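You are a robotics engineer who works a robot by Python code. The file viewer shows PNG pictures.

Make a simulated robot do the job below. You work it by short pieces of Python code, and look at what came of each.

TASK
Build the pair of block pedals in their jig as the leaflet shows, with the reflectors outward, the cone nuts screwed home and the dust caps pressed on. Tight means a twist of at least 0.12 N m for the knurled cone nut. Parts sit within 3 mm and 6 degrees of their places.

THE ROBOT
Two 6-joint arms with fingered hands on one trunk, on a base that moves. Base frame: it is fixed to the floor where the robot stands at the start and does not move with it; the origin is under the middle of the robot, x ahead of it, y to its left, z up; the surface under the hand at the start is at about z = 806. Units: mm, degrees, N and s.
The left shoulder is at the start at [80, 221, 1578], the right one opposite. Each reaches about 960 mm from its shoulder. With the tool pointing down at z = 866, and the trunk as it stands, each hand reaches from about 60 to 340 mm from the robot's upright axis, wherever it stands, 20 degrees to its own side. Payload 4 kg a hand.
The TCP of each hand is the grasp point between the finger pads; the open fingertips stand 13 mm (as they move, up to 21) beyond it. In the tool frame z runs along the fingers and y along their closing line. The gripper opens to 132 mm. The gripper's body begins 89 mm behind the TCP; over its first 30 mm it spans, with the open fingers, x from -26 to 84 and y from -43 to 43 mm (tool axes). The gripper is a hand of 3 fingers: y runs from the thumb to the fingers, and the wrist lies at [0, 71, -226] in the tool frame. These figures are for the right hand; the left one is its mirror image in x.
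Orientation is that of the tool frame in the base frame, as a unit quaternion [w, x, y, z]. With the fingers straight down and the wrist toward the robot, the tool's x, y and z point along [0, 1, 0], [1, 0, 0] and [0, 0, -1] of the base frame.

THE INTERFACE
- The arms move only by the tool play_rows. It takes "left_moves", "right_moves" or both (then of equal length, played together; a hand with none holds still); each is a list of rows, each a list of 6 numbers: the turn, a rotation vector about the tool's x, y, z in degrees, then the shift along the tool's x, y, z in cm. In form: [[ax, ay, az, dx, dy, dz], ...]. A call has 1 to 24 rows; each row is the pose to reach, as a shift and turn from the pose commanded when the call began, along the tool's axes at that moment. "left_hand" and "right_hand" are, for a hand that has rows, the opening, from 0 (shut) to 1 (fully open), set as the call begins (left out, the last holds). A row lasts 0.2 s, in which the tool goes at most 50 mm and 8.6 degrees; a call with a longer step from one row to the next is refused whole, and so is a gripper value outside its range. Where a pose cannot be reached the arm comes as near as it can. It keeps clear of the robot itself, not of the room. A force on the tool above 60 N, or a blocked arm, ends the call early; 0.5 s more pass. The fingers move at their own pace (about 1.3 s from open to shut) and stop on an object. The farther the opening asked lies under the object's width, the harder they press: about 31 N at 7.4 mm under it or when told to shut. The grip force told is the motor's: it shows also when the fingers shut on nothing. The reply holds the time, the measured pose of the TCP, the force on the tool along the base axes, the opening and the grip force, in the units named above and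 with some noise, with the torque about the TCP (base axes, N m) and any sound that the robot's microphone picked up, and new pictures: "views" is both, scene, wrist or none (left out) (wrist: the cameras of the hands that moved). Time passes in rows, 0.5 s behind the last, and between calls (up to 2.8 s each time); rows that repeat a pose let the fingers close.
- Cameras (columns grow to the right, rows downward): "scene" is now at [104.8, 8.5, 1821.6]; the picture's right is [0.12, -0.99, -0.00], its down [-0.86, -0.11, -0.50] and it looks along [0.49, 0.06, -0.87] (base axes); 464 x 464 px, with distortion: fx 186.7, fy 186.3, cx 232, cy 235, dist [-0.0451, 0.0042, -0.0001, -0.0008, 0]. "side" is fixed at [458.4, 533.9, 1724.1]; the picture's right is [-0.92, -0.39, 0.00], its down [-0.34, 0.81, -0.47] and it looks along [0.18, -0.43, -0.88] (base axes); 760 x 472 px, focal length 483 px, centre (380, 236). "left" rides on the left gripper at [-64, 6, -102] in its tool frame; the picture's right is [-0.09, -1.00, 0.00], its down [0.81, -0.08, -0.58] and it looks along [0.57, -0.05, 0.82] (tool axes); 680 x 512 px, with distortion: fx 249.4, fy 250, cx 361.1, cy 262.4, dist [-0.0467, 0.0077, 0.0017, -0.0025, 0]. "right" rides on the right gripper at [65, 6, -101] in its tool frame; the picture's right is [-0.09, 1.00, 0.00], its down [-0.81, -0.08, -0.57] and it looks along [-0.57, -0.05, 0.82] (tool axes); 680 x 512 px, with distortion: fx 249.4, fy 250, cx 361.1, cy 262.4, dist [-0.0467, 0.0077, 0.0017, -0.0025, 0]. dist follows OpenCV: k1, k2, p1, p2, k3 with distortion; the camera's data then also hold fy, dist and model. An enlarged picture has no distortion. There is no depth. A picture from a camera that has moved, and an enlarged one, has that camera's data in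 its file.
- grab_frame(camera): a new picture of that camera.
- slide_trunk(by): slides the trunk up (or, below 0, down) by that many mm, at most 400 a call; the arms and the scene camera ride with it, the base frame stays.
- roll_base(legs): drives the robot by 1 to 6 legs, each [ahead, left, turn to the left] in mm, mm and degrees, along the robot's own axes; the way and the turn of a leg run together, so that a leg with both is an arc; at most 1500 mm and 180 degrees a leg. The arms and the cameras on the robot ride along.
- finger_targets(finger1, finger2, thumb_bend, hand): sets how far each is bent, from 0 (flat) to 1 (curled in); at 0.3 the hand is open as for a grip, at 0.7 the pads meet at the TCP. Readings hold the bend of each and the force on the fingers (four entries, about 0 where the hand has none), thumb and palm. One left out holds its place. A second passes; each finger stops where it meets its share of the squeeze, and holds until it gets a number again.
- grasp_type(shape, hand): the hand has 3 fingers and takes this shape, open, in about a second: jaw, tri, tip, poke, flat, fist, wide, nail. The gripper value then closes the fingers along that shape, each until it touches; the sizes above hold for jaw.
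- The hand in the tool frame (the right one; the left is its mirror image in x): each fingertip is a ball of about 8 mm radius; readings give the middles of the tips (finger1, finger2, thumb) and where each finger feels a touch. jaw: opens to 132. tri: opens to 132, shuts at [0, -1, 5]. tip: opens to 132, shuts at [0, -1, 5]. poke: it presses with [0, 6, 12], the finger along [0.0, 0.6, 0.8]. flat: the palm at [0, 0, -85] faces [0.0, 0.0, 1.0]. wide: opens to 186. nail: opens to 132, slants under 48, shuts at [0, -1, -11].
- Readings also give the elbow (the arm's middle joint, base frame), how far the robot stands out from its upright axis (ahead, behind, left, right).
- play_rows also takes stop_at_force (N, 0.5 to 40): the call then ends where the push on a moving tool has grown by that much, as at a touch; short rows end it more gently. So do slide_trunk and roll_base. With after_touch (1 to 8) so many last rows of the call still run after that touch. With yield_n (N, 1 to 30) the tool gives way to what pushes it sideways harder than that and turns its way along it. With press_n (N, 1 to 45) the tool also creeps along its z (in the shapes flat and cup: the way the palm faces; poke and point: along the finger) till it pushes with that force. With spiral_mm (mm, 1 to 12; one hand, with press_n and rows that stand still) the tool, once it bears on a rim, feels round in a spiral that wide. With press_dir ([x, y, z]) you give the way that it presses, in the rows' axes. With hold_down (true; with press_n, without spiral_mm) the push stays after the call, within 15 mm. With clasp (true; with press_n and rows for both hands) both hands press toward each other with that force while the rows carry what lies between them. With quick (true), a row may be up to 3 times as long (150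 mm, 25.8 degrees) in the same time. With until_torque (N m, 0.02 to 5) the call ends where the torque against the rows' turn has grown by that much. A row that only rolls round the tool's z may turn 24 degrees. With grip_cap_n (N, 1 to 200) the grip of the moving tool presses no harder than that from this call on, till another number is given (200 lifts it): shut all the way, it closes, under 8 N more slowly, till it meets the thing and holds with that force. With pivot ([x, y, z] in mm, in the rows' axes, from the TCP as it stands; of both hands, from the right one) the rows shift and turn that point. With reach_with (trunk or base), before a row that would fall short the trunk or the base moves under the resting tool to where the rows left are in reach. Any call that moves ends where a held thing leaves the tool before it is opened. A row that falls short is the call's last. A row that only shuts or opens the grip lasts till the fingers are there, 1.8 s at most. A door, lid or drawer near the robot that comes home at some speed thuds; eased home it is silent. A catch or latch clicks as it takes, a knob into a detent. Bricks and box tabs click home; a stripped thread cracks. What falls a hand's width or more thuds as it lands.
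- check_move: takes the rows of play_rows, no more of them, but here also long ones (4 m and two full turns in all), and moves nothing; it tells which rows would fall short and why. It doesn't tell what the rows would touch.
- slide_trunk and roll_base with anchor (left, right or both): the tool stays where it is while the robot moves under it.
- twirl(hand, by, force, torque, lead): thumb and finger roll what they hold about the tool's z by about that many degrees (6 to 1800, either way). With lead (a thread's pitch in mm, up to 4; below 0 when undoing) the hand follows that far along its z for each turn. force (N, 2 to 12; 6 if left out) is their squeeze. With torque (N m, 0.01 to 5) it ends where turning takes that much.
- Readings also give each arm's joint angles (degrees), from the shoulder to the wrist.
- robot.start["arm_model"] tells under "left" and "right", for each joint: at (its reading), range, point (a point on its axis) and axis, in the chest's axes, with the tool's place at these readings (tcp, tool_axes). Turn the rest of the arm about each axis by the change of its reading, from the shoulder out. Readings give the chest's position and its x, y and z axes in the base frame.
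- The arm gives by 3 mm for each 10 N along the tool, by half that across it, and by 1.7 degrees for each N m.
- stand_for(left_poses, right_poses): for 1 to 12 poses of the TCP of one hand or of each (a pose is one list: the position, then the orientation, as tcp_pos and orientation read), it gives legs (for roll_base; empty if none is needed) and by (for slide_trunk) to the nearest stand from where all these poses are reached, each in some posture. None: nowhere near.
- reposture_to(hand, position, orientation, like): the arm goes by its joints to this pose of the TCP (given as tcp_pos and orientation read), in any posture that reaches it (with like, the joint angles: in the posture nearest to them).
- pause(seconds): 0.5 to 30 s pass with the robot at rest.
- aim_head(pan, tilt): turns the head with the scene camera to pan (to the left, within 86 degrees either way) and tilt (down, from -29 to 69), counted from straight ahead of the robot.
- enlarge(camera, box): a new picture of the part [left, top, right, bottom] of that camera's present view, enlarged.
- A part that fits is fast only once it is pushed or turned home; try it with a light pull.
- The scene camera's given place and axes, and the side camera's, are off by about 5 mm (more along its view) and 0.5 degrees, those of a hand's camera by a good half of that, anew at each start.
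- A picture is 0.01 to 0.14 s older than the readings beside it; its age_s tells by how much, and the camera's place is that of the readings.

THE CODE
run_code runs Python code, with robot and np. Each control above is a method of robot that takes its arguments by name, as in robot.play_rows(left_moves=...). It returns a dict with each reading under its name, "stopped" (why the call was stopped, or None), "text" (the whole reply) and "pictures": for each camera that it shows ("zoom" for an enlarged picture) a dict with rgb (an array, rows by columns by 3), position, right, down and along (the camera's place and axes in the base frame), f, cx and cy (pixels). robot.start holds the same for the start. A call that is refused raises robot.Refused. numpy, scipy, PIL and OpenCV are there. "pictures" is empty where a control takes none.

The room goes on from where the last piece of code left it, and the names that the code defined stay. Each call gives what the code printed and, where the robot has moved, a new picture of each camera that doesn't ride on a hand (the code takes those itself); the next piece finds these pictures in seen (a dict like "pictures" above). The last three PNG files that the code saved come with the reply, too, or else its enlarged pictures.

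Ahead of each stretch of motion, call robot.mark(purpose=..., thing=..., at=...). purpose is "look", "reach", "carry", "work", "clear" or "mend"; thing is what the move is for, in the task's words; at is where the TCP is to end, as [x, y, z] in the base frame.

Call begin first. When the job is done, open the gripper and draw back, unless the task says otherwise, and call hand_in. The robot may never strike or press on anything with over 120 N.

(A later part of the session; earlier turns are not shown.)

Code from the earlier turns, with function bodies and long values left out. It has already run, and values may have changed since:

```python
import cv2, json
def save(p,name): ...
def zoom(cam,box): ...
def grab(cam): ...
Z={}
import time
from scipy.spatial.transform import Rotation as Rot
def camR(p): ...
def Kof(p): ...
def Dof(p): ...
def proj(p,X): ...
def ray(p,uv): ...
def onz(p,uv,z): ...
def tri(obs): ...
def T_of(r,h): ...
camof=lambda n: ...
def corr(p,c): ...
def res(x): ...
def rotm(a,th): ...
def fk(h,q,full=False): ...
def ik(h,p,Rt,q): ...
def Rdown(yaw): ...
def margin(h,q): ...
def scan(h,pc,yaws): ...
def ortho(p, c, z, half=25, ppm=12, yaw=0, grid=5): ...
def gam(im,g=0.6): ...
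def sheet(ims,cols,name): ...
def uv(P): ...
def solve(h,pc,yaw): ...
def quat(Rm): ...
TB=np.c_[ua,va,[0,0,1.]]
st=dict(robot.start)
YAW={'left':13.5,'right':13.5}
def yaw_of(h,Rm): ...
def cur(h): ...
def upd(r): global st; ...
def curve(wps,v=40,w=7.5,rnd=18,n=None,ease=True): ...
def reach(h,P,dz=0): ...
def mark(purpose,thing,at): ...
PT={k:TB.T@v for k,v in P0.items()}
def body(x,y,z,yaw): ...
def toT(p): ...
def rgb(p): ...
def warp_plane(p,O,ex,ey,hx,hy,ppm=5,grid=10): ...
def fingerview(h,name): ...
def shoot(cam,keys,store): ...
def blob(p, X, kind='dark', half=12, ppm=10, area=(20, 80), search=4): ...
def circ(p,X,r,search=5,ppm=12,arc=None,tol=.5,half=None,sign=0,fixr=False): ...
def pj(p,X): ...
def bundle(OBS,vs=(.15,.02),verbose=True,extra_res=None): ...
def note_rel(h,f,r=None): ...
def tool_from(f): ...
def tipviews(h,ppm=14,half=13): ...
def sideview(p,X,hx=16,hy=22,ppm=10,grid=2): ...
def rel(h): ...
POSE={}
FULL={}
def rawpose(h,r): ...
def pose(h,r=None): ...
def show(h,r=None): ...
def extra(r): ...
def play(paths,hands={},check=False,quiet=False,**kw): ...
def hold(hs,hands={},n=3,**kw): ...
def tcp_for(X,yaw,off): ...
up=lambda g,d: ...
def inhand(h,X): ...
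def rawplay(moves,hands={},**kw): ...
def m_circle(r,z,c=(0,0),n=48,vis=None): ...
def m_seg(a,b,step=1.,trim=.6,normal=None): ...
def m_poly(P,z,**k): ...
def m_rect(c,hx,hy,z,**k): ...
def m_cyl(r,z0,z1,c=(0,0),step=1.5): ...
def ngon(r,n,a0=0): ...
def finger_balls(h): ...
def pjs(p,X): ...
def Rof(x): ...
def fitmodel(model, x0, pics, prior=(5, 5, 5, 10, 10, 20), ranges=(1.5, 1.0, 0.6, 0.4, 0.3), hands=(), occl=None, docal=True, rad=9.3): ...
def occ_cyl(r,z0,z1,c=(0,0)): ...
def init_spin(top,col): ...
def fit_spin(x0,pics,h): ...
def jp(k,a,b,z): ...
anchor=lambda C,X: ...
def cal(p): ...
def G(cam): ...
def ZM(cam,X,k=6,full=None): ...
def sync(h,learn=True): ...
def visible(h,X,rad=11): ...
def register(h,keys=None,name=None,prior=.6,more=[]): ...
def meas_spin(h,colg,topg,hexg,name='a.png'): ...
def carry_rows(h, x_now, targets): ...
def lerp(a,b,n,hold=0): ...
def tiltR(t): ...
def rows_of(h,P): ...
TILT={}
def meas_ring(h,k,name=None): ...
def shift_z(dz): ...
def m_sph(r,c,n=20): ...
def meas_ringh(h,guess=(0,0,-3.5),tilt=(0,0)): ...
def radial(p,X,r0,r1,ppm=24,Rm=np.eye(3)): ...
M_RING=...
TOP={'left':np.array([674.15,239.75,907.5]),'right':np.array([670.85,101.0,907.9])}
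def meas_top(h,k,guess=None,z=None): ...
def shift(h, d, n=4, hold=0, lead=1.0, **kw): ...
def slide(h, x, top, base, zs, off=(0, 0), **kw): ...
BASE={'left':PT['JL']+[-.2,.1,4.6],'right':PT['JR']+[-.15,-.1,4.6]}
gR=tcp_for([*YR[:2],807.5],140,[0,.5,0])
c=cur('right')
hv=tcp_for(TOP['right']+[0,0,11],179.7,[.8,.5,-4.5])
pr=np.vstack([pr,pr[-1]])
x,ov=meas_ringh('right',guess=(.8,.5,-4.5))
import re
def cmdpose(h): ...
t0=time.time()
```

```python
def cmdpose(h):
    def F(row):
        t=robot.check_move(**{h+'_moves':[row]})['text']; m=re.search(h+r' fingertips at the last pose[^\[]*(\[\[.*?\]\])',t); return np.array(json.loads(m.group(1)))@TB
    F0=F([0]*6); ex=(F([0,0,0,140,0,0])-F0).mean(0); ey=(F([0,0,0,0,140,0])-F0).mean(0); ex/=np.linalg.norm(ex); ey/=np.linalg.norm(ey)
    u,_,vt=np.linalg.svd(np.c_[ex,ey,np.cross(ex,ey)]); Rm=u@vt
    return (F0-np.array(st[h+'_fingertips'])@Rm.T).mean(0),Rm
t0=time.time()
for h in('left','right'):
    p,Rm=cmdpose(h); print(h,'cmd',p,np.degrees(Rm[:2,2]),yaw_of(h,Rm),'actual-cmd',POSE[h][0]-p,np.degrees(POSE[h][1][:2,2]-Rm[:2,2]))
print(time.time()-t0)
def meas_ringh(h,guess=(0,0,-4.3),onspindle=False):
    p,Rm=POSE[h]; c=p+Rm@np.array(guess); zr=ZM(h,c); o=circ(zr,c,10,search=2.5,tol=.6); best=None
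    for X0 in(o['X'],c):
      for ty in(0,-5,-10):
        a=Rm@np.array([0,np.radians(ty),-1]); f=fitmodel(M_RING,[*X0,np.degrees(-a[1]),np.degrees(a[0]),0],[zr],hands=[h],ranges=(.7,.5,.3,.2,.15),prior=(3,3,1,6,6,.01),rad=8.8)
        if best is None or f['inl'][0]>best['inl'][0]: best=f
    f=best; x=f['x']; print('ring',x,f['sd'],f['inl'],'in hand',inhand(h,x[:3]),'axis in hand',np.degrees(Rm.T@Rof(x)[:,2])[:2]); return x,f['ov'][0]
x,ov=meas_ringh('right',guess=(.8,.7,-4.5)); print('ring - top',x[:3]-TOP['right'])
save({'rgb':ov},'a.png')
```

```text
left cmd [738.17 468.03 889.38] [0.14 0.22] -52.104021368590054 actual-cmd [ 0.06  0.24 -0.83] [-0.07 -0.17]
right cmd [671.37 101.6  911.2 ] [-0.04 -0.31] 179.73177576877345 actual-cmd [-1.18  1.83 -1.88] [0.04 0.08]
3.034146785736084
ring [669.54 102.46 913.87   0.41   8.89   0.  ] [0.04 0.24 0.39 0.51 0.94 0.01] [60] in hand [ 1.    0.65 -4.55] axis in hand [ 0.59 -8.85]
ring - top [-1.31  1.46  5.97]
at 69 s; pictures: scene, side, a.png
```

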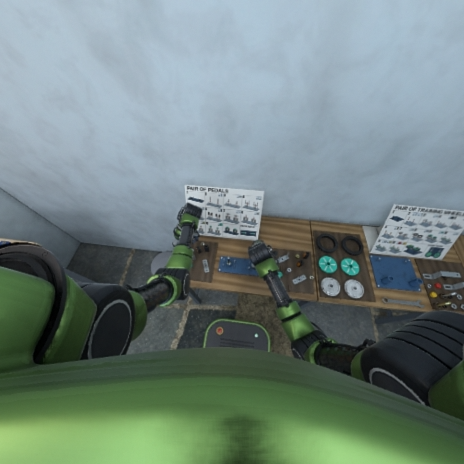

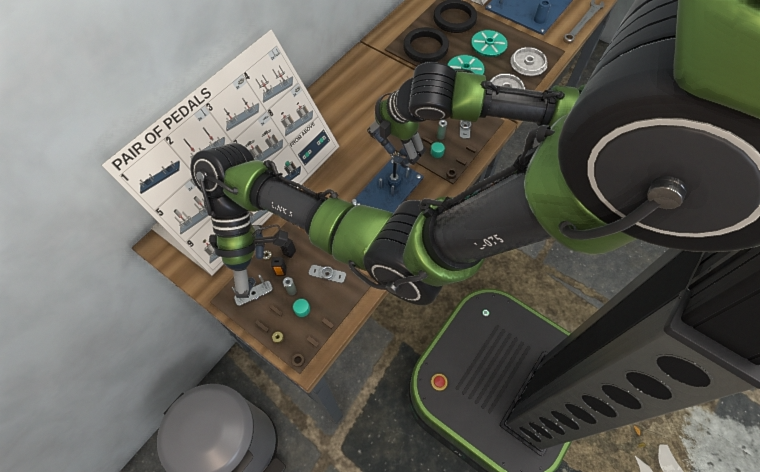

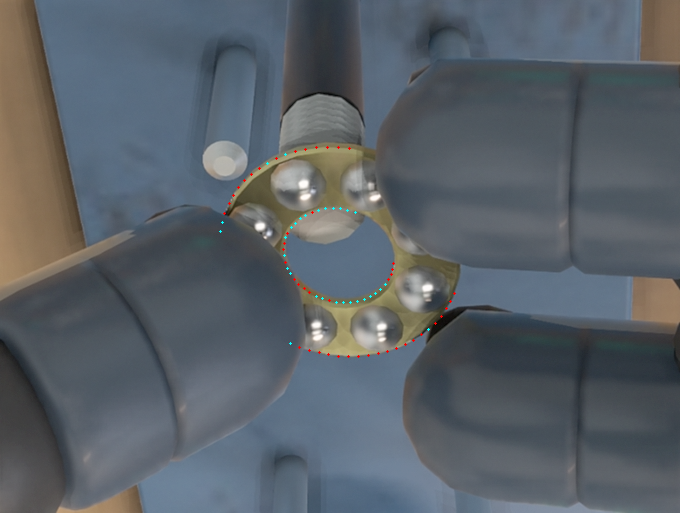

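```python
def rows_of(h,P):
    p0,R0=cmdpose(h); out=[]; t0=np.degrees(R0[:2,2]); t1=np.array(TILT.get(h,(0,0)),float); n=len(P)
    e=POSE[h][0]-p0
    for i,x in enumerate(P):
        k=min(1,(i+1)/max(1,min(n,max(3,n*.8))))
        if h in TILT: k=np.clip(((i+1)/n-.3)/.6,0,1)
        Rt=tiltR(t0+(t1-t0)*k)@Rdown(x[3]); far=min(1,np.linalg.norm(x[:3]-POSE[h][0])/120)
        rv=Rot.from_matrix(R0.T@Rt).as_rotvec(degrees=True)
        out.append([float(a) for a in np.r_[rv,R0.T@(x[:3]-e*(1-far)-p0)/10]])
    return out
d=TOP['right']+[.25,0,4]-x[:3]; print(d)
r=shift('right',d*[.85,.85,1],n=2,hold=1); register('right')
x,ov=meas_ringh('right',guess=(1,.7,-4.5)); print('ring - top',x[:3]-TOP['right'])
save({'rgb':ov},'a.png')
```

```text
[ 1.56 -1.46 -1.97]
right [672.03 102.24 908.61] yaw 179.75 tilt [ 0.04 -0.16] F [-0.7 -0.5 -0.5] T [ 0.03 -0.04 -0.03] gap 7.9 grip 5.2 ff [2.2, 2.2, 0.0, 0.1, 3.7, 0.1] 
   tips [[11.3, 11.8, -10.0], [-11.2, 12.7, -10.6], [0.1, -10.8, -14.8]] q [-29.0, -4.0, 97.0, -21.0, -59.0, -146.0] chest z 1528.1 stopped: None
  >> right_touch: [[6.9, 6.9, -2.4], [-7.5, 8.4, -2.7], [-0.4, -8.2, -3.8]]
register right 7 pts shift [ 0.02  0.24 -0.02] res 0.7 tool [672.05 102.49 908.59]
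ring [670.19 101.68 912.68   0.59  -1.03  -0.  ] [0.06 0.4  0.64 0.67 1.   0.01] [63] in hand [ 0.83  1.85 -4.09] axis in hand [0.75 0.99]
ring - top [-0.66  0.68  4.78]
at 69 s; pictures: scene, side, a.png
```

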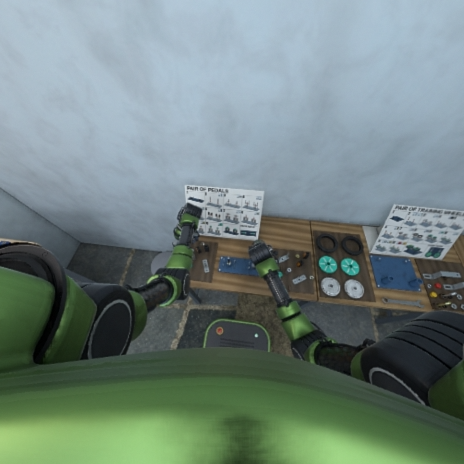

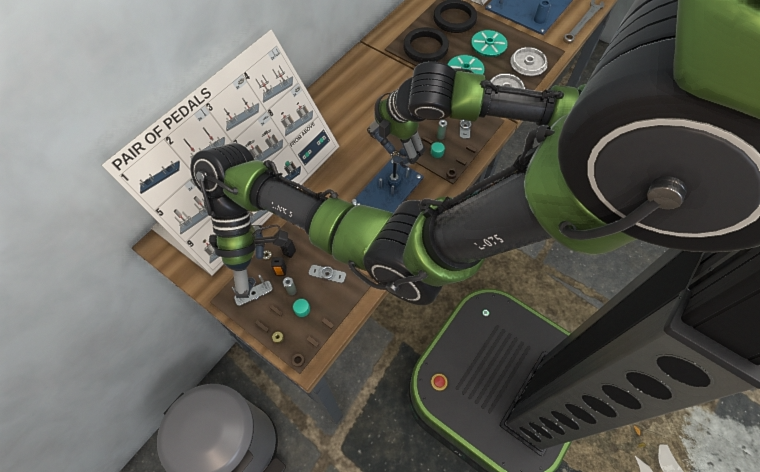

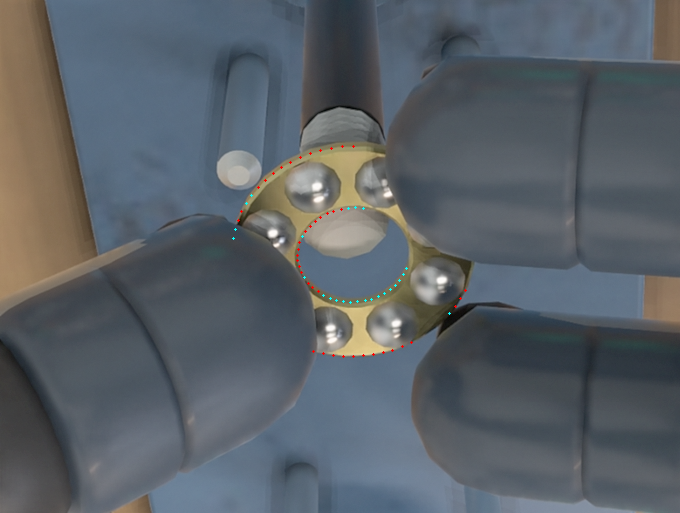

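```python
zs=[912,911.5]+list(np.arange(910,897,-2))+list(np.linspace(894,838,12))+[836,834.5,833]
mark('carry','right ball ring',PT['JR']+[0,0,3])
r=slide('right',x,TOP['right'],BASE['right'],zs,off=(0.,.05),stop_at_force=2.5); register('right')
p,Rm=POSE['right']; print('ring - base',p+Rm@[.8,1.8,-4.1]-BASE['right'])
sheet([rgb(ZM('right',p+Rm@[.8,1.8,-4.1]))],1,'a.png')
```

```text
right [674.06  99.91 832.92] yaw 179.72 tilt [-0.02 -0.15] F [-0.4  0.7  0.5] T [-0.01 -0.01  0.  ] gap 7.3 grip 4.9 ff [2.5, 2.6, 0.1, 0.0, 3.4, 0.1] 
   tips [[12.4, 12.2, -10.5], [-12.6, 11.7, -10.8], [0.3, -11.5, -13.8]] q [-28.0, -2.0, 82.0, -25.0, -47.0, -140.0] chest z 1528.1 stopped: stopped in row 24 (right hand): the force on the tool changed by as much as was asked; the commanded pose now lies on the row's line, as far along as the tool got
  >> right_touch: [[6.8, 7.2, -2.6], [-7.6, 8.0, -2.7], [-0.1, -6.9, -6.0]]
  >> stopped in row 24 (right hand): the force on the tool changed by as much as was asked; the commanded pose now lies on the row's line, as far along as the tool got
register right 3 pts shift [-0.18  0.78 -0.51] res 0.3 tool [673.88 100.69 832.41]
ring - base [ 1.16 -0.73  4.65]
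at 75 s; pictures: scene, side, a.png
```

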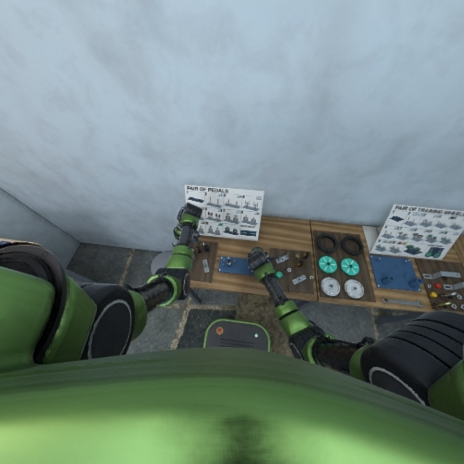

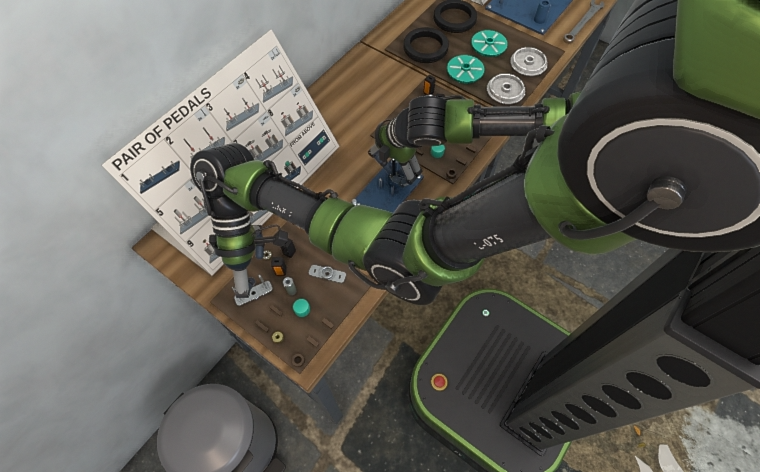

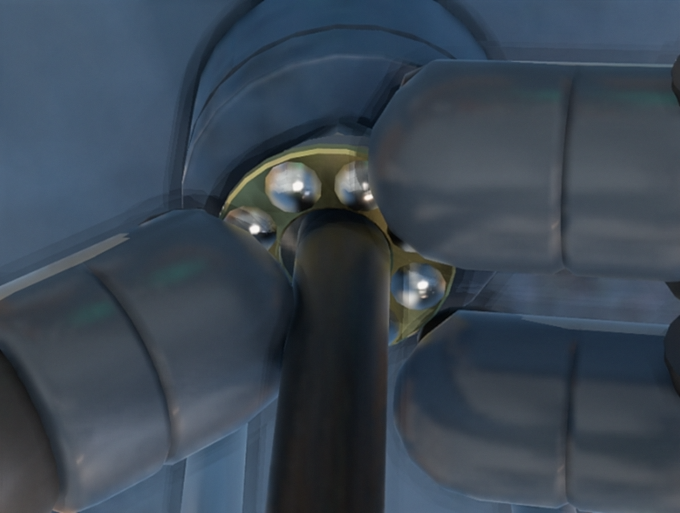

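```python
sync('left'); 
z1=ZM('left',PT['Linner']+[0,0,15],k=3.2); 
zb=ZM('left',PT['Lbar1'],k=6)
sheet([rgb(z1),rgb(zb)],2,'a.png')
ims=[gam(ortho(cal(z1),PT['Linner'],PT['Linner'][2]+.5,half=42,ppm=8,yaw=-26.4,grid=4),.8),gam(ortho(cal(Z['r2']['T']),PT['Rinner'],PT['Rinner'][2]+.5,half=42,ppm=8,yaw=30.5,grid=4),.8)]
sheet(ims,2,'b.png'); print(PT['Linner'],PT['Lbar1'],PT['Lbar2'])
```

```text
[742.84 489.42 811.89] [730.98 465.07 867.42] [754.85 513.31 867.42]
at 75 s; pictures: a.png, b.png
```

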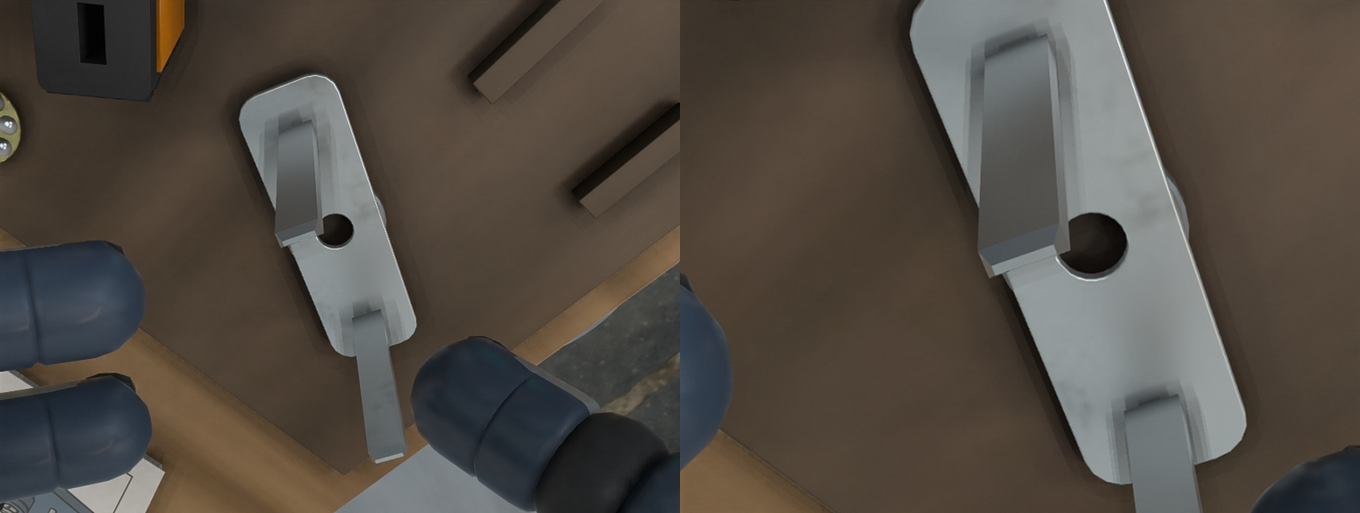

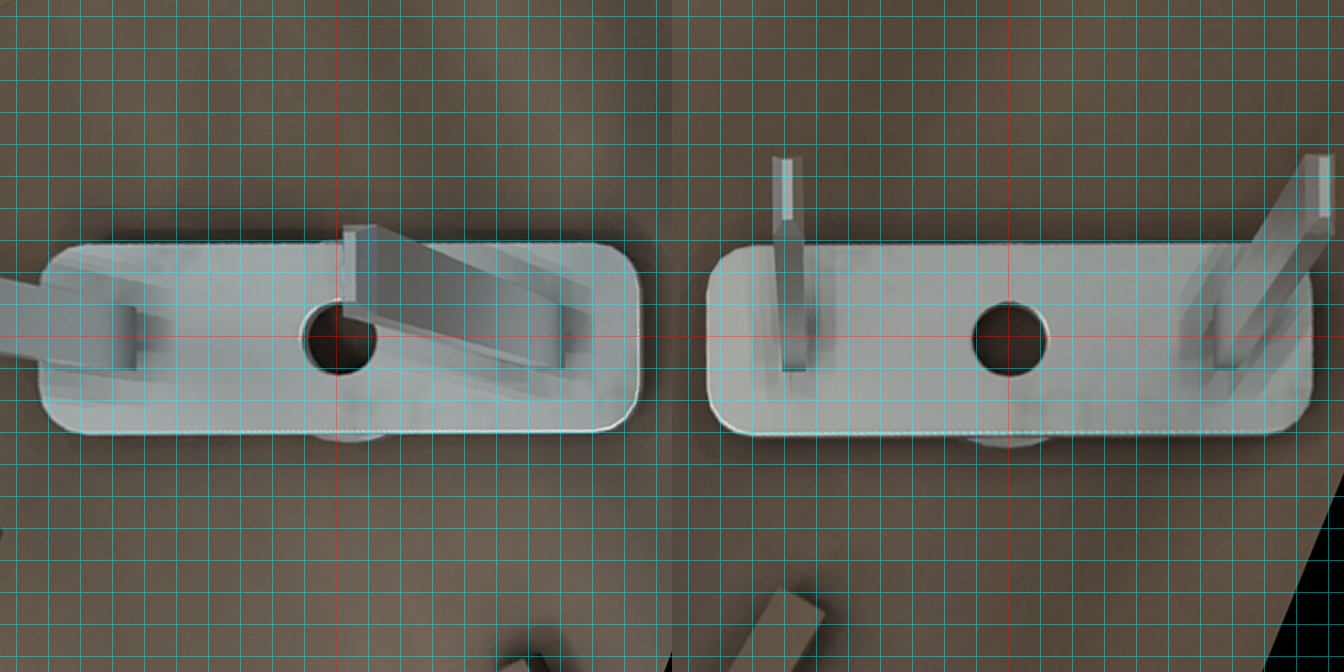

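```python
def m_vedges(c,hx,hy,z0,z1,step=1.5,sil=True):
    zz=np.arange(z0,z1,step)
    def f(cam):
        X=[]
        for a in(1,-1):
            for b in(1,-1):
                v1=(cam[0]-c[0]-a*hx)*a>0; v2=(cam[1]-c[1]-b*hy)*b>0
                if (v1!=v2) or(not sil and v1 and v2): X.append(np.c_[np.full(len(zz),c[0]+a*hx),np.full(len(zz),c[1]+b*hy),zz])
        if not X: return np.zeros((0,3)),np.zeros((0,3))
        X=np.vstack(X); return X,np.tile([0,0,1.],(len(X),1))
    return f
def m_rrect(hx,hy,r,z0,z1,step=1.,gap=0):
    # silhouette of a thin rounded plate: near side at the bottom z0, far side at the top z1
    Pn=[]
    for s in(1,-1):
        for y in np.arange(-hy+r,hy-r+.01,step):
            if abs(y)>=gap: Pn.append((s*hx,y,s,0))
        for x in np.arange(-hx+r,hx-r+.01,step): Pn.append((x,s*hy,0,s))
    Pn=np.array(Pn)
    def f(cam):
        near=((cam[:2]-Pn[:,:2])*Pn[:,2:]).sum(1)>0
        return np.c_[Pn[:,:2],np.where(near,z0,z1)],np.c_[-Pn[:,3],Pn[:,2],0*near]
    return f
def occ_box(boxes):
    def f(X,cam):
        d=cam-X; hid=np.zeros(len(X),bool)
        for lo,hi in boxes:
            t1=(np.array(lo)-X)/(d+1e-12); t2=(np.array(hi)-X)/(d+1e-12); tn=np.minimum(t1,t2).max(1); tf=np.maximum(t1,t2).min(1); hid|=(tf>np.maximum(tn,0)+1e-3)
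        return hid
    return f
HB=55.6
M_IN=[m_rrect(11.95,37.9,6.5,-1.2,-.2,gap=6),m_circle(4.6,0,vis='near')]
for s in(1,-1): M_IN+=[m_vedges((0,27*s),4,1.5,4,HB-3)]+m_rect((0,27*s),3.5,.6,HB,step=.5,trim=.3)[::2]
OCC_IN=occ_box([((-3.8,27*s-1.3,0),(3.8,27*s+1.3,HB-3)) for s in(1,-1)])
f=fitmodel(M_IN,[*PT['Linner'],0,0,-26.3],[z1],hands=['left'],occl=OCC_IN); print(f['x'],f['sd'],f['inl']); xLi=f['x']
f2=fitmodel(M_IN,[*PT['Rinner'],0,0,30.5],[Z['r2']['T']],occl=OCC_IN); print(f2['x'],f2['sd'],f2['inl'])
sheet([f['ov'][0],f2['ov'][0]],2,'a.png')
```

```text
[742.74 489.61 811.52  -0.1    0.05 -26.33] [0.06 0.09 0.15 0.07 0.07 0.05] [91]
[734.13 -50.91 812.63  -0.01   0.38  30.81] [0.07 0.04 0.23 0.09 0.14 0.09] [93]
at 75 s; pictures: a.png
```

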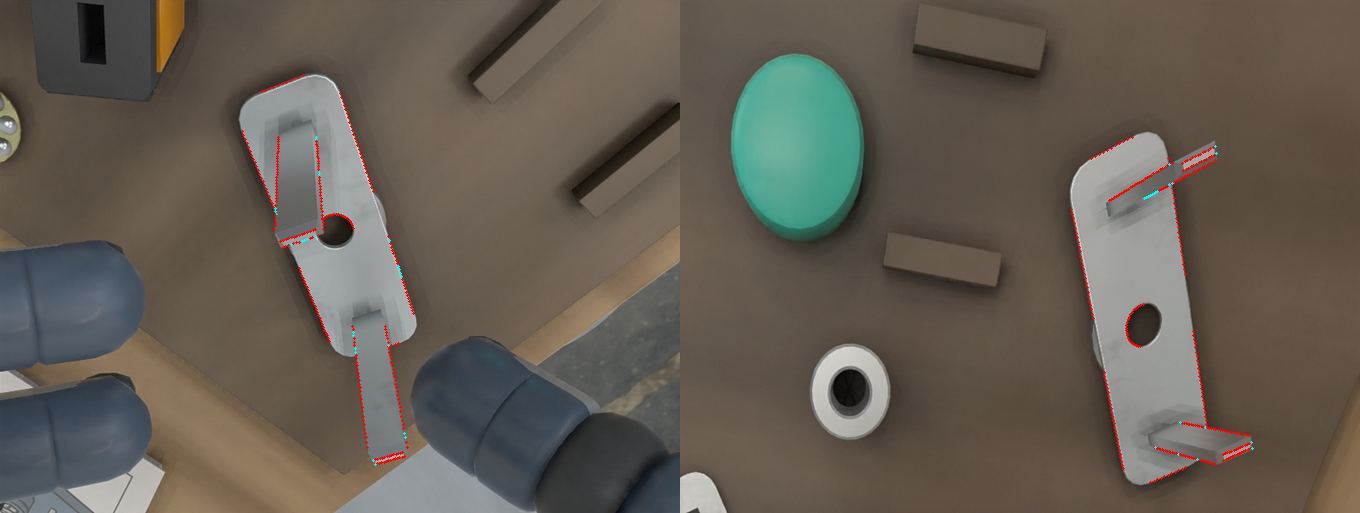

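```python
c=cur('left'); gL=tcp_for([*xLi[:2],808],xLi[5],[0,0,0])
pl=curve([c,np.r_[gL[:2],878,gL[3]],gL],v=16,w=5.5,rnd=14)
play({'left':np.vstack([pl,gL-[0,0,6,0]])},check=True)
c=cur('right'); hvR=np.r_[PT['Rinner'][:2]+[-8,6],886,58]
pr=np.vstack([c,curve([c,up(c,24),c+[0,-48,48,-12],hvR],v=30,w=7.9,rnd=14,n=22)])
print(np.abs(np.diff(pr,axis=0)).max(0),reach('right',pr)); print(pr[:8])
for dz in(0,-10,-20): print(dz,reach('right',curve([cur('right'),hvR,np.r_[PT['Rinner'][:2],875,33],np.r_[PT['Rinner'][:2],804,30.7]],n=40,ease=False),dz).split()[-10:])
```

```text
left 12 8/4 7/4 5/4 4/4 4/4 6/4 9/4 12/4 17/4 18/2 xx xx
left hand would fall short: row 12 (row 12: the arm is stretched; short by 4.0 mm and 0.0 degrees; the last pose is in reach with the trunk moved by -50.0 mm; with reach_with the robot looks for a place from which the rows are in reach)
left 
[ 2.99 21.22 17.81  6.25] 31/5 30/5 31/5 33/5 38/5 44/5 50/5 47/4 43/4 40/4 36/4 33/4 29/4 26/4 23/4 20/4 17/4 14/4 11/4 9/4 6/4 5/4 4/4
[[673.88 100.69 832.41 179.72]
 [673.88 100.62 845.45 179.7 ]
 [673.88  86.97 863.26 176.29]
 [673.88  65.75 873.87 170.98]
 [675.28  50.28 880.47 164.85]
 [678.25  44.6  880.87 158.6 ]
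 [681.24  39.07 881.19 152.35]
 [684.22  33.53 881.51 146.1 ]]
0 ['4/4', '3/4', '2/4', '1/4', '0/4', '0/4', '1/4', '5/4', '11/4', '19/4']
-10 ['2/4', '1/4', '0/4', '0/4', '-1/4', '-1/4', '0/4', '3/4', '8/4', '14/4']
-20 ['1/4', '0/4', '-1/4', '-2/4', '-2/4', '-3/4', '-2/4', '1/4', '5/4', '11/4']
at 75 s; pictures: scene, side
```

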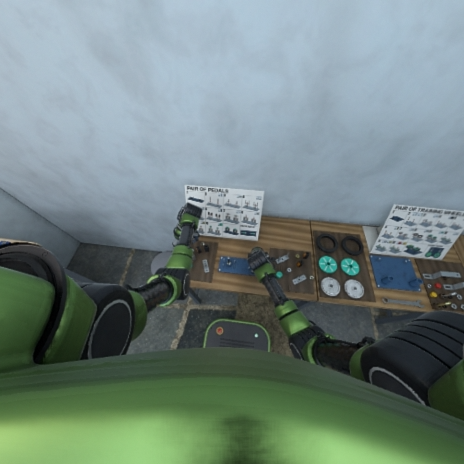

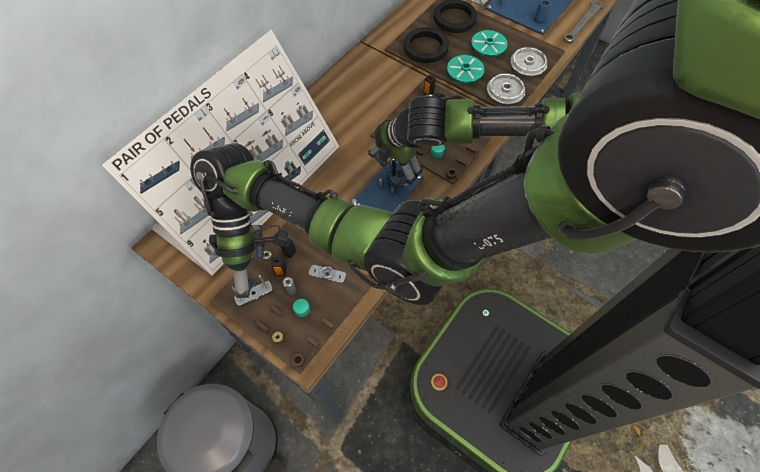

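```python
c=cur('left'); gL=tcp_for([*xLi[:2],826],xLi[5],[0,0,0])
pl=curve([c,np.r_[gL[:2],878,gL[3]],gL],v=16,w=5.5,rnd=14)
c=cur('right'); hvR=np.r_[PT['Rinner'][:2]+[-3,3],881,52]
pr=np.vstack([c,curve([c,up(c,24),c+[0,-48,48,-12],hvR],v=30,w=7.9,rnd=14,n=23)])
mark('clear','right ball ring',hvR)
r=play({'right':pr},hands={'right':38/132})
zr=ZM('right',PT['Rinner']+[0,0,15],k=3.2)
f=fitmodel(M_IN,[*PT['Rinner'],0,0,30.7],[zr],hands=['right'],occl=OCC_IN,ranges=(2.5,1.5,1,.6,.4,.3)); print(f['x'],f['sd'],f['inl']); xRi=f['x']
gR=tcp_for([*xRi[:2],826],xRi[5],[0,0,0]); c=cur('right')
pr=curve([c,np.r_[gR[:2],872,gR[3]+2],gR],v=16,w=5.5,rnd=14,n=len(pl)); print(reach('right',pr))
sheet([f['ov'][0],rgb(ZM('side',PT['JR']+[0,0,20]))],2,'a.png')
```

```text
right [729.8  -48.62 880.58] yaw 52.01 tilt [ 0.04 -0.03] F [ 0.3 -0.3 -0.3] T [-0.02 -0.01  0.02] gap 37.2 grip 0.1 ff [0.0, 0.0, 0.0, 0.0, 0.0, 0.0] 
   tips [[12.2, 26.9, -11.1], [-11.7, 27.1, -10.0], [-0.2, -28.1, -10.8]] q [-9.0, 19.0, 65.0, -28.0, -112.0, -47.0] chest z 1528.8 stopped: None
   miss [-1.57 -1.09 -0.42  0.01]
[734.36 -50.48 811.34   0.05   0.21  30.58] [0.06 0.06 0.14 0.06 0.07 0.06] [81]
3/4 2/4 1/4 0/4 0/4 2/4 4/4 7/4 9/4 10/4
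at 81 s; pictures: scene, side, a.png
```

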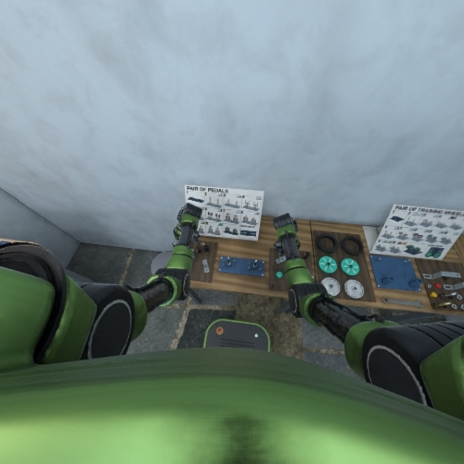

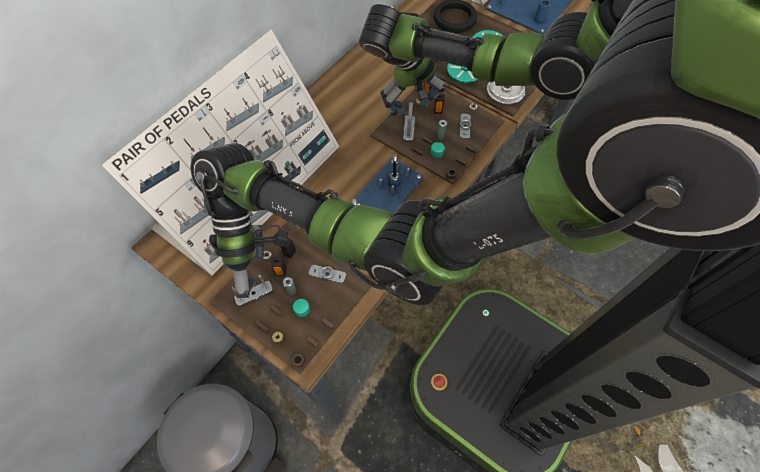

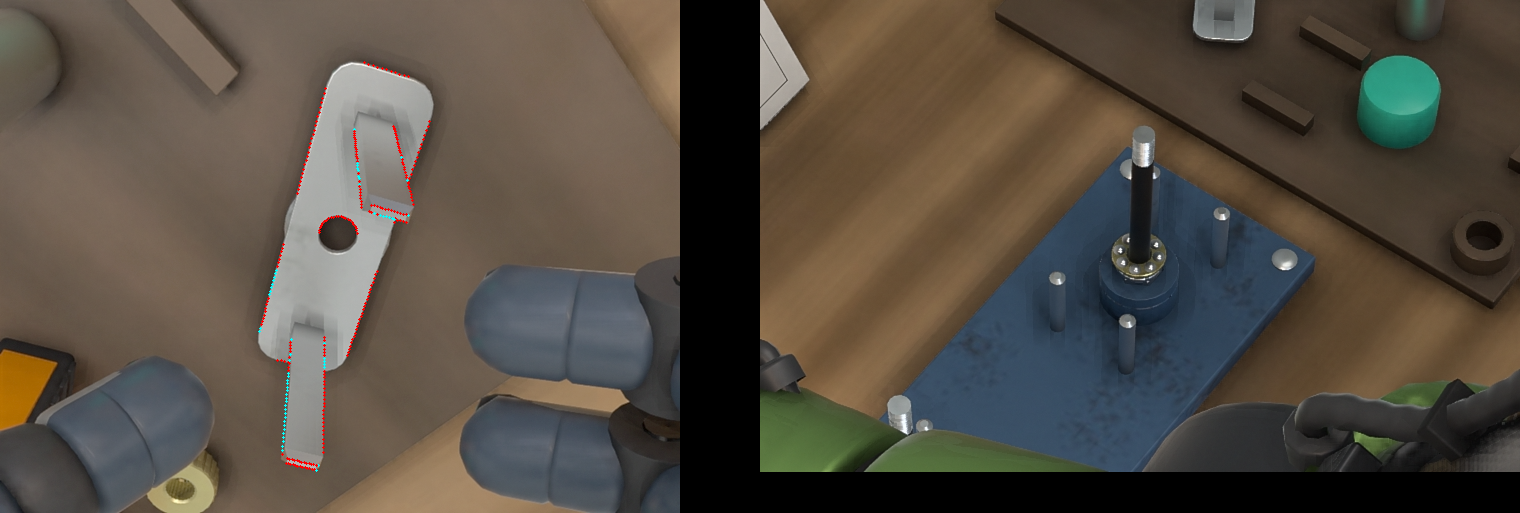

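```python
gR=tcp_for([*xRi[:2],826],xRi[5],[1.5,-.5,0]); c=cur('right')
pr=curve([c,np.r_[gR[:2],870,gR[3]+2],gR],v=16,w=5.5,rnd=14,n=len(pl))
mark('reach','inner plates',gL-[0,0,22,0])
r=play({'left':pl,'right':pr},hands={'left':33/132,'right':33/132})
def meas_in(h,x0,name=None,ranges=(2.5,1.5,1,.6,.4,.3),k=2.6):
    x0=np.array(x0,float); z=ZM(h,x0[:3]+[0,0,22],k=k); f=fitmodel(M_IN,x0,[z],hands=[h],occl=OCC_IN,ranges=ranges); x=f['x']; Rm=POSE[h][1]
    print('inner',x,f['sd'],f['inl'],'in hand',inhand(h,x[:3]),'yaw rel',((x[5]-YAW[h]+90)%180-90).round(2)); return x,f['ov'][0]
xL,o1=meas_in('left',xLi); xR,o2=meas_in('right',xRi)
print('barrel in right hand',inhand('right',PT['Rbarrel']))
sheet([o1,o2],2,'a.png'); save(FULL['right'],'b.png')
```

```text
left [742.62 489.52 826.72] yaw -26.22 tilt [-0.19  0.01] F [-0.6 -0.4 -0.4] T [ 0.   -0.02  0.  ] gap 32.2 grip 0.1 ff [0.0, 0.0, 0.0, 0.1, 0.0, 0.0] 
   tips [[-12.2, 24.2, -9.9], [12.3, 23.9, -10.0], [-0.6, -25.9, -11.9]] q [10.0, 30.0, 36.0, -22.0, -100.0, -33.0] chest z 1528.8 stopped: None
   miss [-0.11 -0.09  0.72  0.11]
right [737.11 -51.11 825.39] yaw 30.57 tilt [-0.07  0.18] F [-0.4 -0.2  1.5] T [-0.01 -0.03  0.  ] gap 32.6 grip 0.1 ff [0.0, 0.0, 0.1, 0.0, 0.0, 0.0] 
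   tips [[12.0, 25.3, -11.3], [-12.4, 24.4, -11.0], [0.2, -25.7, -12.1]] q [-6.0, 28.0, 40.0, -16.0, -105.0, -24.0] chest z 1528.8 stopped: None
   miss [ 1.55  0.41 -0.61 -0.02]
inner [742.49 489.78 813.25   0.29  -0.17 -26.24] [0.04 0.09 0.23 0.1  0.07 0.04] [91] in hand [ 0.2  -0.19 13.47] yaw rel -0.02
inner [735.02 -50.17 813.37  -0.36  -0.26  30.72] [0.04 0.07 0.09 0.06 0.06 0.04] [88] in hand [ 1.83 -1.33 12.03] yaw rel 0.15
barrel in right hand [ 19.15 -80.06 -29.89]
at 84 s; pictures: scene, side, a.png, b.png
```

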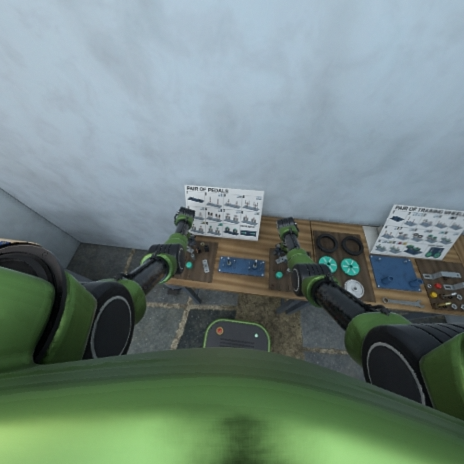

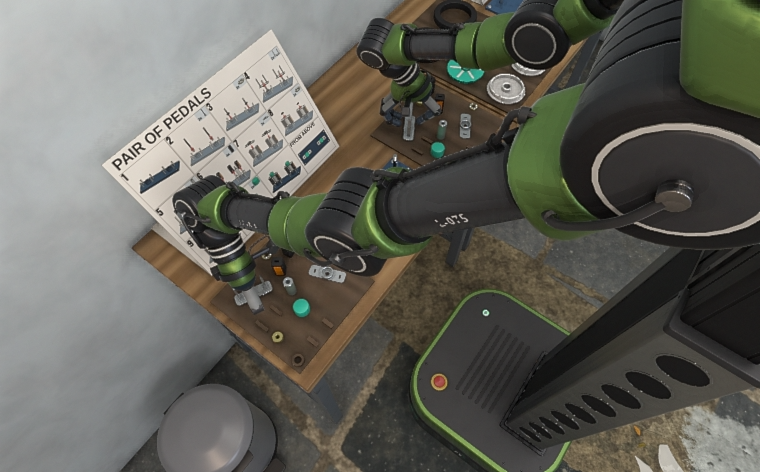

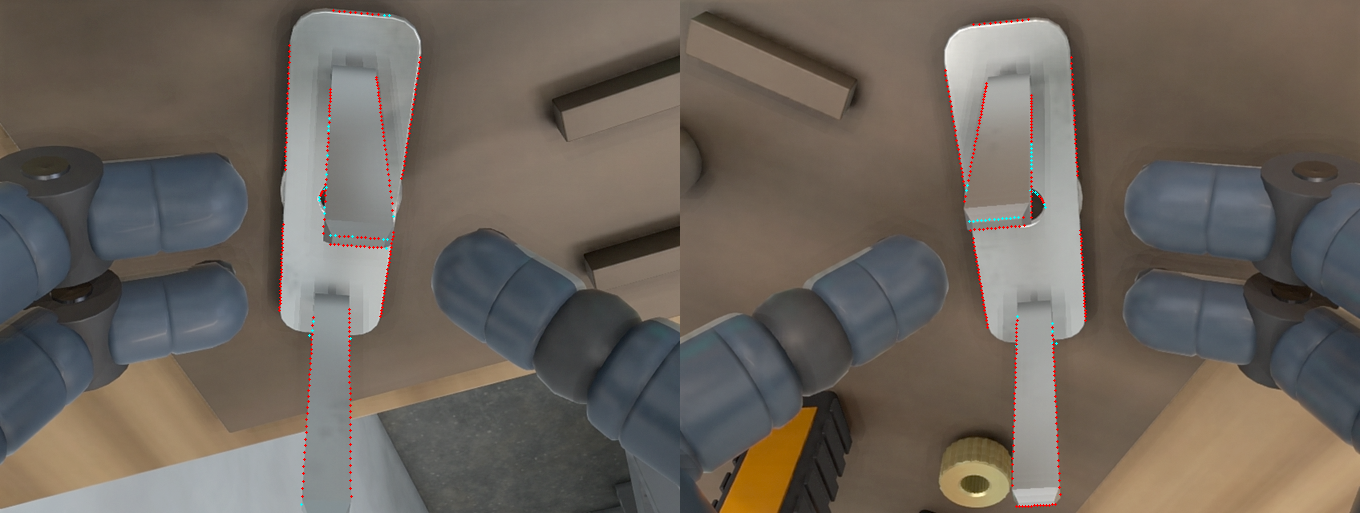

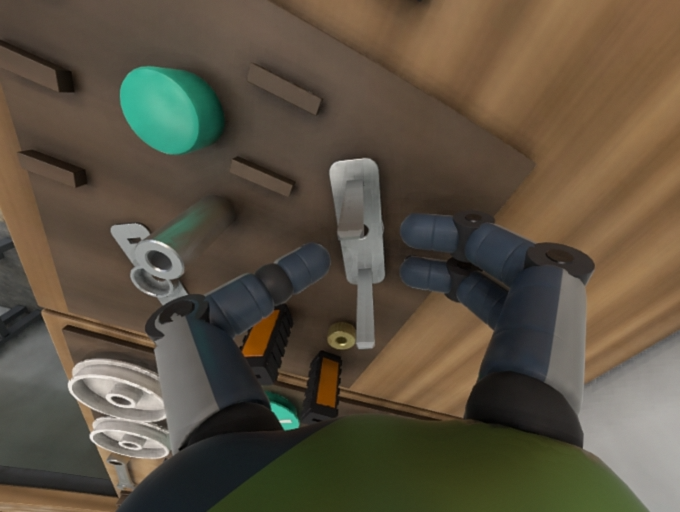

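```python
r=upd(robot.slide_trunk(by=-16)); extra(r)
for h in('left','right'): sync(h); show(h)
xL,o1=meas_in('left',xL); xR,o2=meas_in('right',xR)
mv={}
for h,x,want in(('left',xL,(0,0.3)),('right',xR,(1.5,0.))):
    e=inhand(h,x[:3]); dz=min(POSE[h][0][2]-805.5,e[2]+6.5); print(h,e,dz)
    mv[h]=[[0,0,0,(e[0]-want[0])/10,(e[1]-want[1])/10,dz/10*k] for k in(.5,1,1,1,1,1,1)]
r=rawplay(mv,press_n=2.5)
xL,o1=meas_in('left',xL); xR,o2=meas_in('right',xR); sheet([o1,o2],2,'a.png')
```

```text
left [742.77 490.72 809.95] yaw -26.24 tilt [-0.11  0.05] F [ 0.4 -0.1  0.7] T [ 0.05 -0.02  0.  ] gap 32.2 grip 0.0 ff [0.0, 0.0, 0.1, 0.0, 0.0, 0.0] 
   tips [[-12.2, 24.2, -9.9], [12.3, 23.9, -10.0], [-0.6, -25.9, -11.9]] q [10.0, 30.0, 36.0, -22.0, -100.0, -33.0] chest z 1511.2 stopped: None
right [737.95 -50.64 809.89] yaw 30.61 tilt [-0.13  0.25] F [0.9 0.  0.9] T [-0.01  0.01 -0.01] gap 32.6 grip 0.0 ff [0.0, 0.0, 0.0, 0.0, 0.0, 0.1] 
   tips [[12.0, 25.3, -11.3], [-12.4, 24.4, -11.0], [0.2, -25.7, -12.1]] q [-6.0, 28.0, 40.0, -16.0, -105.0, -24.0] chest z 1511.2 stopped: None
inner [743.26 490.35 812.21  -0.09  -0.14 -26.26] [0.08 0.17 0.18 0.12 0.07 0.04] [84] in hand [-0.12  0.59 -2.26] yaw rel -0.01
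inner [735.3  -49.98 812.59   0.08   0.05  30.76] [0.07 0.13 0.18 0.08 0.06 0.04] [88] in hand [ 1.93 -1.94 -2.69] yaw rel 0.15
left [-0.12  0.59 -2.26] 4.236852534267572
right [ 1.93 -1.94 -2.69] 3.813665454144232
left [742.98 488.62 804.94] yaw -26.21 tilt [-0.19  0.15] F [-1.4 -0.2  3.6] T [0.04 0.08 0.  ] gap 32.9 grip 0.1 ff [0.1, 0.1, 0.1, 0.0, 3.2, 0.0] 
   tips [[-12.2, 24.2, -9.9], [12.4, 24.4, -11.0], [-0.6, -25.9, -11.9]] q [10.0, 32.0, 32.0, -22.0, -98.0, -32.0] chest z 1512.2 stopped: None
right [735.   -52.33 805.28] yaw 30.58 tilt [-0.14  0.07] F [-0.7  0.2  2.3] T [-0.02  0.1  -0.05] gap 33.2 grip 0.1 ff [0.0, 0.1, 0.0, 0.0, 2.6, 0.0] 
   tips [[12.0, 25.3, -11.3], [-12.4, 24.4, -11.0], [0.1, -25.8, -12.8]] q [-6.0, 29.0, 38.0, -16.0, -103.0, -23.0] chest z 1512.2 stopped: None
  >> left_mean force: [-0.4, -0.02, 2.47]
  >> left_touch: [-, -, [0.2, -24.4, -1.3]]
  >> right_mean force: [-0.68, -0.5, 2.68]
  >> right_touch: [-, -, [-2.3, -25.0, -2.4]]
inner [743.28 488.74 813.    -0.59   0.05 -26.31] [0.08 0.16 0.16 0.1  0.06 0.04] [84] in hand [ 0.24  0.18 -8.06] yaw rel -0.1
inner [734.29 -50.39 813.45   0.04  -0.04  30.78] [0.08 0.15 0.18 0.11 0.08 0.04] [87] in hand [ 2.05  0.37 -8.17] yaw rel 0.19
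at 87 s; pictures: scene, side, a.png
```

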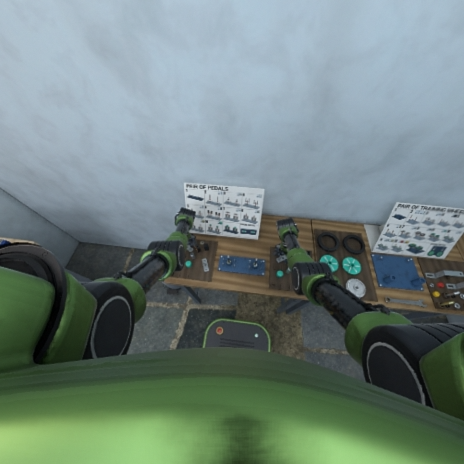

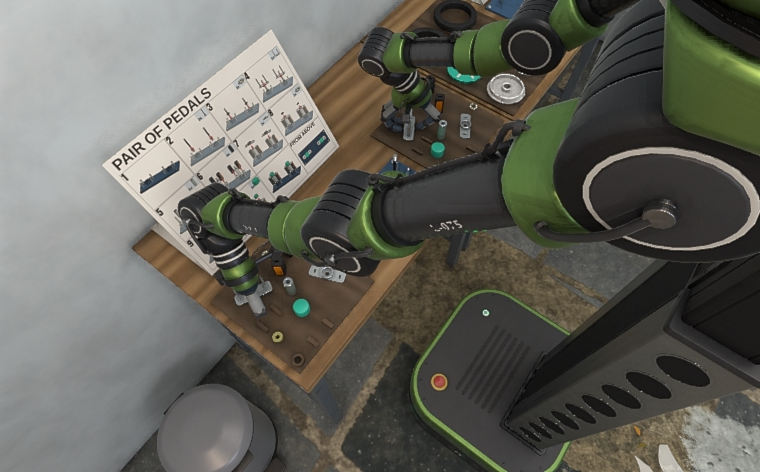

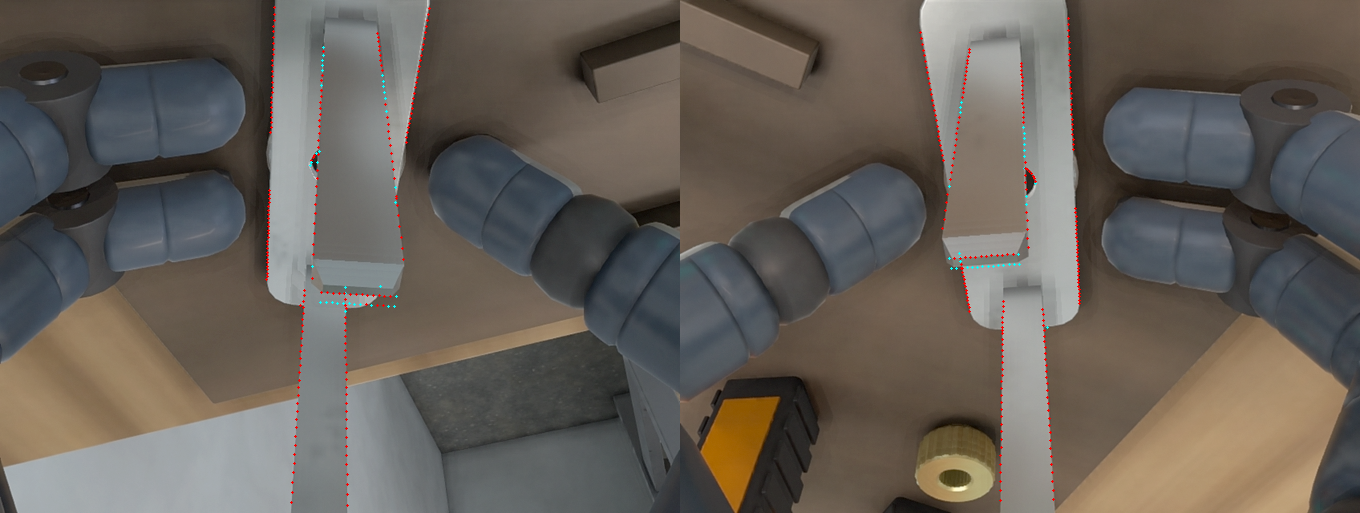

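```python
r=rawplay({'left':[[0]*6]*5,'right':[[0]*6]*5},hands={'left':0,'right':0},press_n=2,grip_cap_n=9)
for HBt in(54.6,55,55.4,55.8):
    M=[m_rrect(11.95,37.9,6.5,-1.2,-.2,gap=6),m_circle(4.6,0,vis='near')]
    for s in(1,-1): M+=[m_vedges((0,27*s),4,1.5,4,HBt-3)]+m_rect((0,27*s),3.5,.6,HBt,step=.25,trim=.3)[::2]
    print(HBt,[ (lambda f:(f['inl'],f['x'][2].round(2)))(fitmodel(M,x0,[z],occl=OCC_IN,ranges=(1,.6,.4,.3,.2))) for z,x0 in((z1,xLi),(zr,xRi))])
xL,o1=meas_in('left',xL,k=2); xR,o2=meas_in('right',xR,k=2); sheet([o1,o2],2,'a.png')
```

```text
left [743.6  490.17 804.89] yaw -26.29 tilt [-0.17  0.05] F [ 1.1 -0.8  4.2] T [-0.    0.01  0.02] gap 18.6 grip 5.2 ff [1.8, 1.7, 0.0, 0.0, 2.8, 0.0] 
   tips [[-12.1, 16.4, -10.6], [12.3, 16.1, -11.5], [-0.2, -15.9, -14.5]] q [10.0, 32.0, 33.0, -22.0, -98.0, -32.0] chest z 1512.3 stopped: None
right [736.13 -52.33 804.95] yaw 30.60 tilt [-0.13  0.22] F [0.  1.1 2.3] T [ 0.01 -0.01 -0.01] gap 18.7 grip 5.1 ff [2.0, 1.9, 0.1, 0.1, 2.9, 0.0] 
   tips [[11.6, 16.3, -10.6], [-12.3, 16.3, -10.9], [0.5, -17.6, -12.8]] q [-6.0, 28.0, 39.0, -16.0, -104.0, -24.0] chest z 1512.3 stopped: None
  >> left_mean force: [0.56, -0.55, 2.42]
  >> left_touch: [[-10.4, 10.1, -6.7], [11.4, 11.1, -7.0], [0.4, -13.5, -7.8]]
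  >> right_mean force: [0.51, 0.17, 2.71]
  >> right_touch: [[12.4, 10.6, -7.5], [-11.6, 11.4, -7.1], [-0.2, -12.6, -6.7]]
54.6 [([89], np.float64(812.72)), ([85], np.float64(812.43))]
55 [([92], np.float64(812.25)), ([84], np.float64(811.98))]
55.4 [([93], np.float64(811.75)), ([83], np.float64(811.52))]
55.8 [([89], np.float64(811.23)), ([80], np.float64(811.06))]
inner [742.95 490.59 811.85  -0.79   0.16 -27.12] [0.05 0.09 0.07 0.06 0.06 0.05] [80] in hand [ 0.08 -0.79 -6.95] yaw rel -0.83
inner [734.76 -51.12 812.07   0.01   0.08  30.26] [0.05 0.08 0.08 0.06 0.06 0.05] [84] in hand [ 1.77 -0.56 -7.11] yaw rel -0.34
at 89 s; pictures: scene, side, a.png
```

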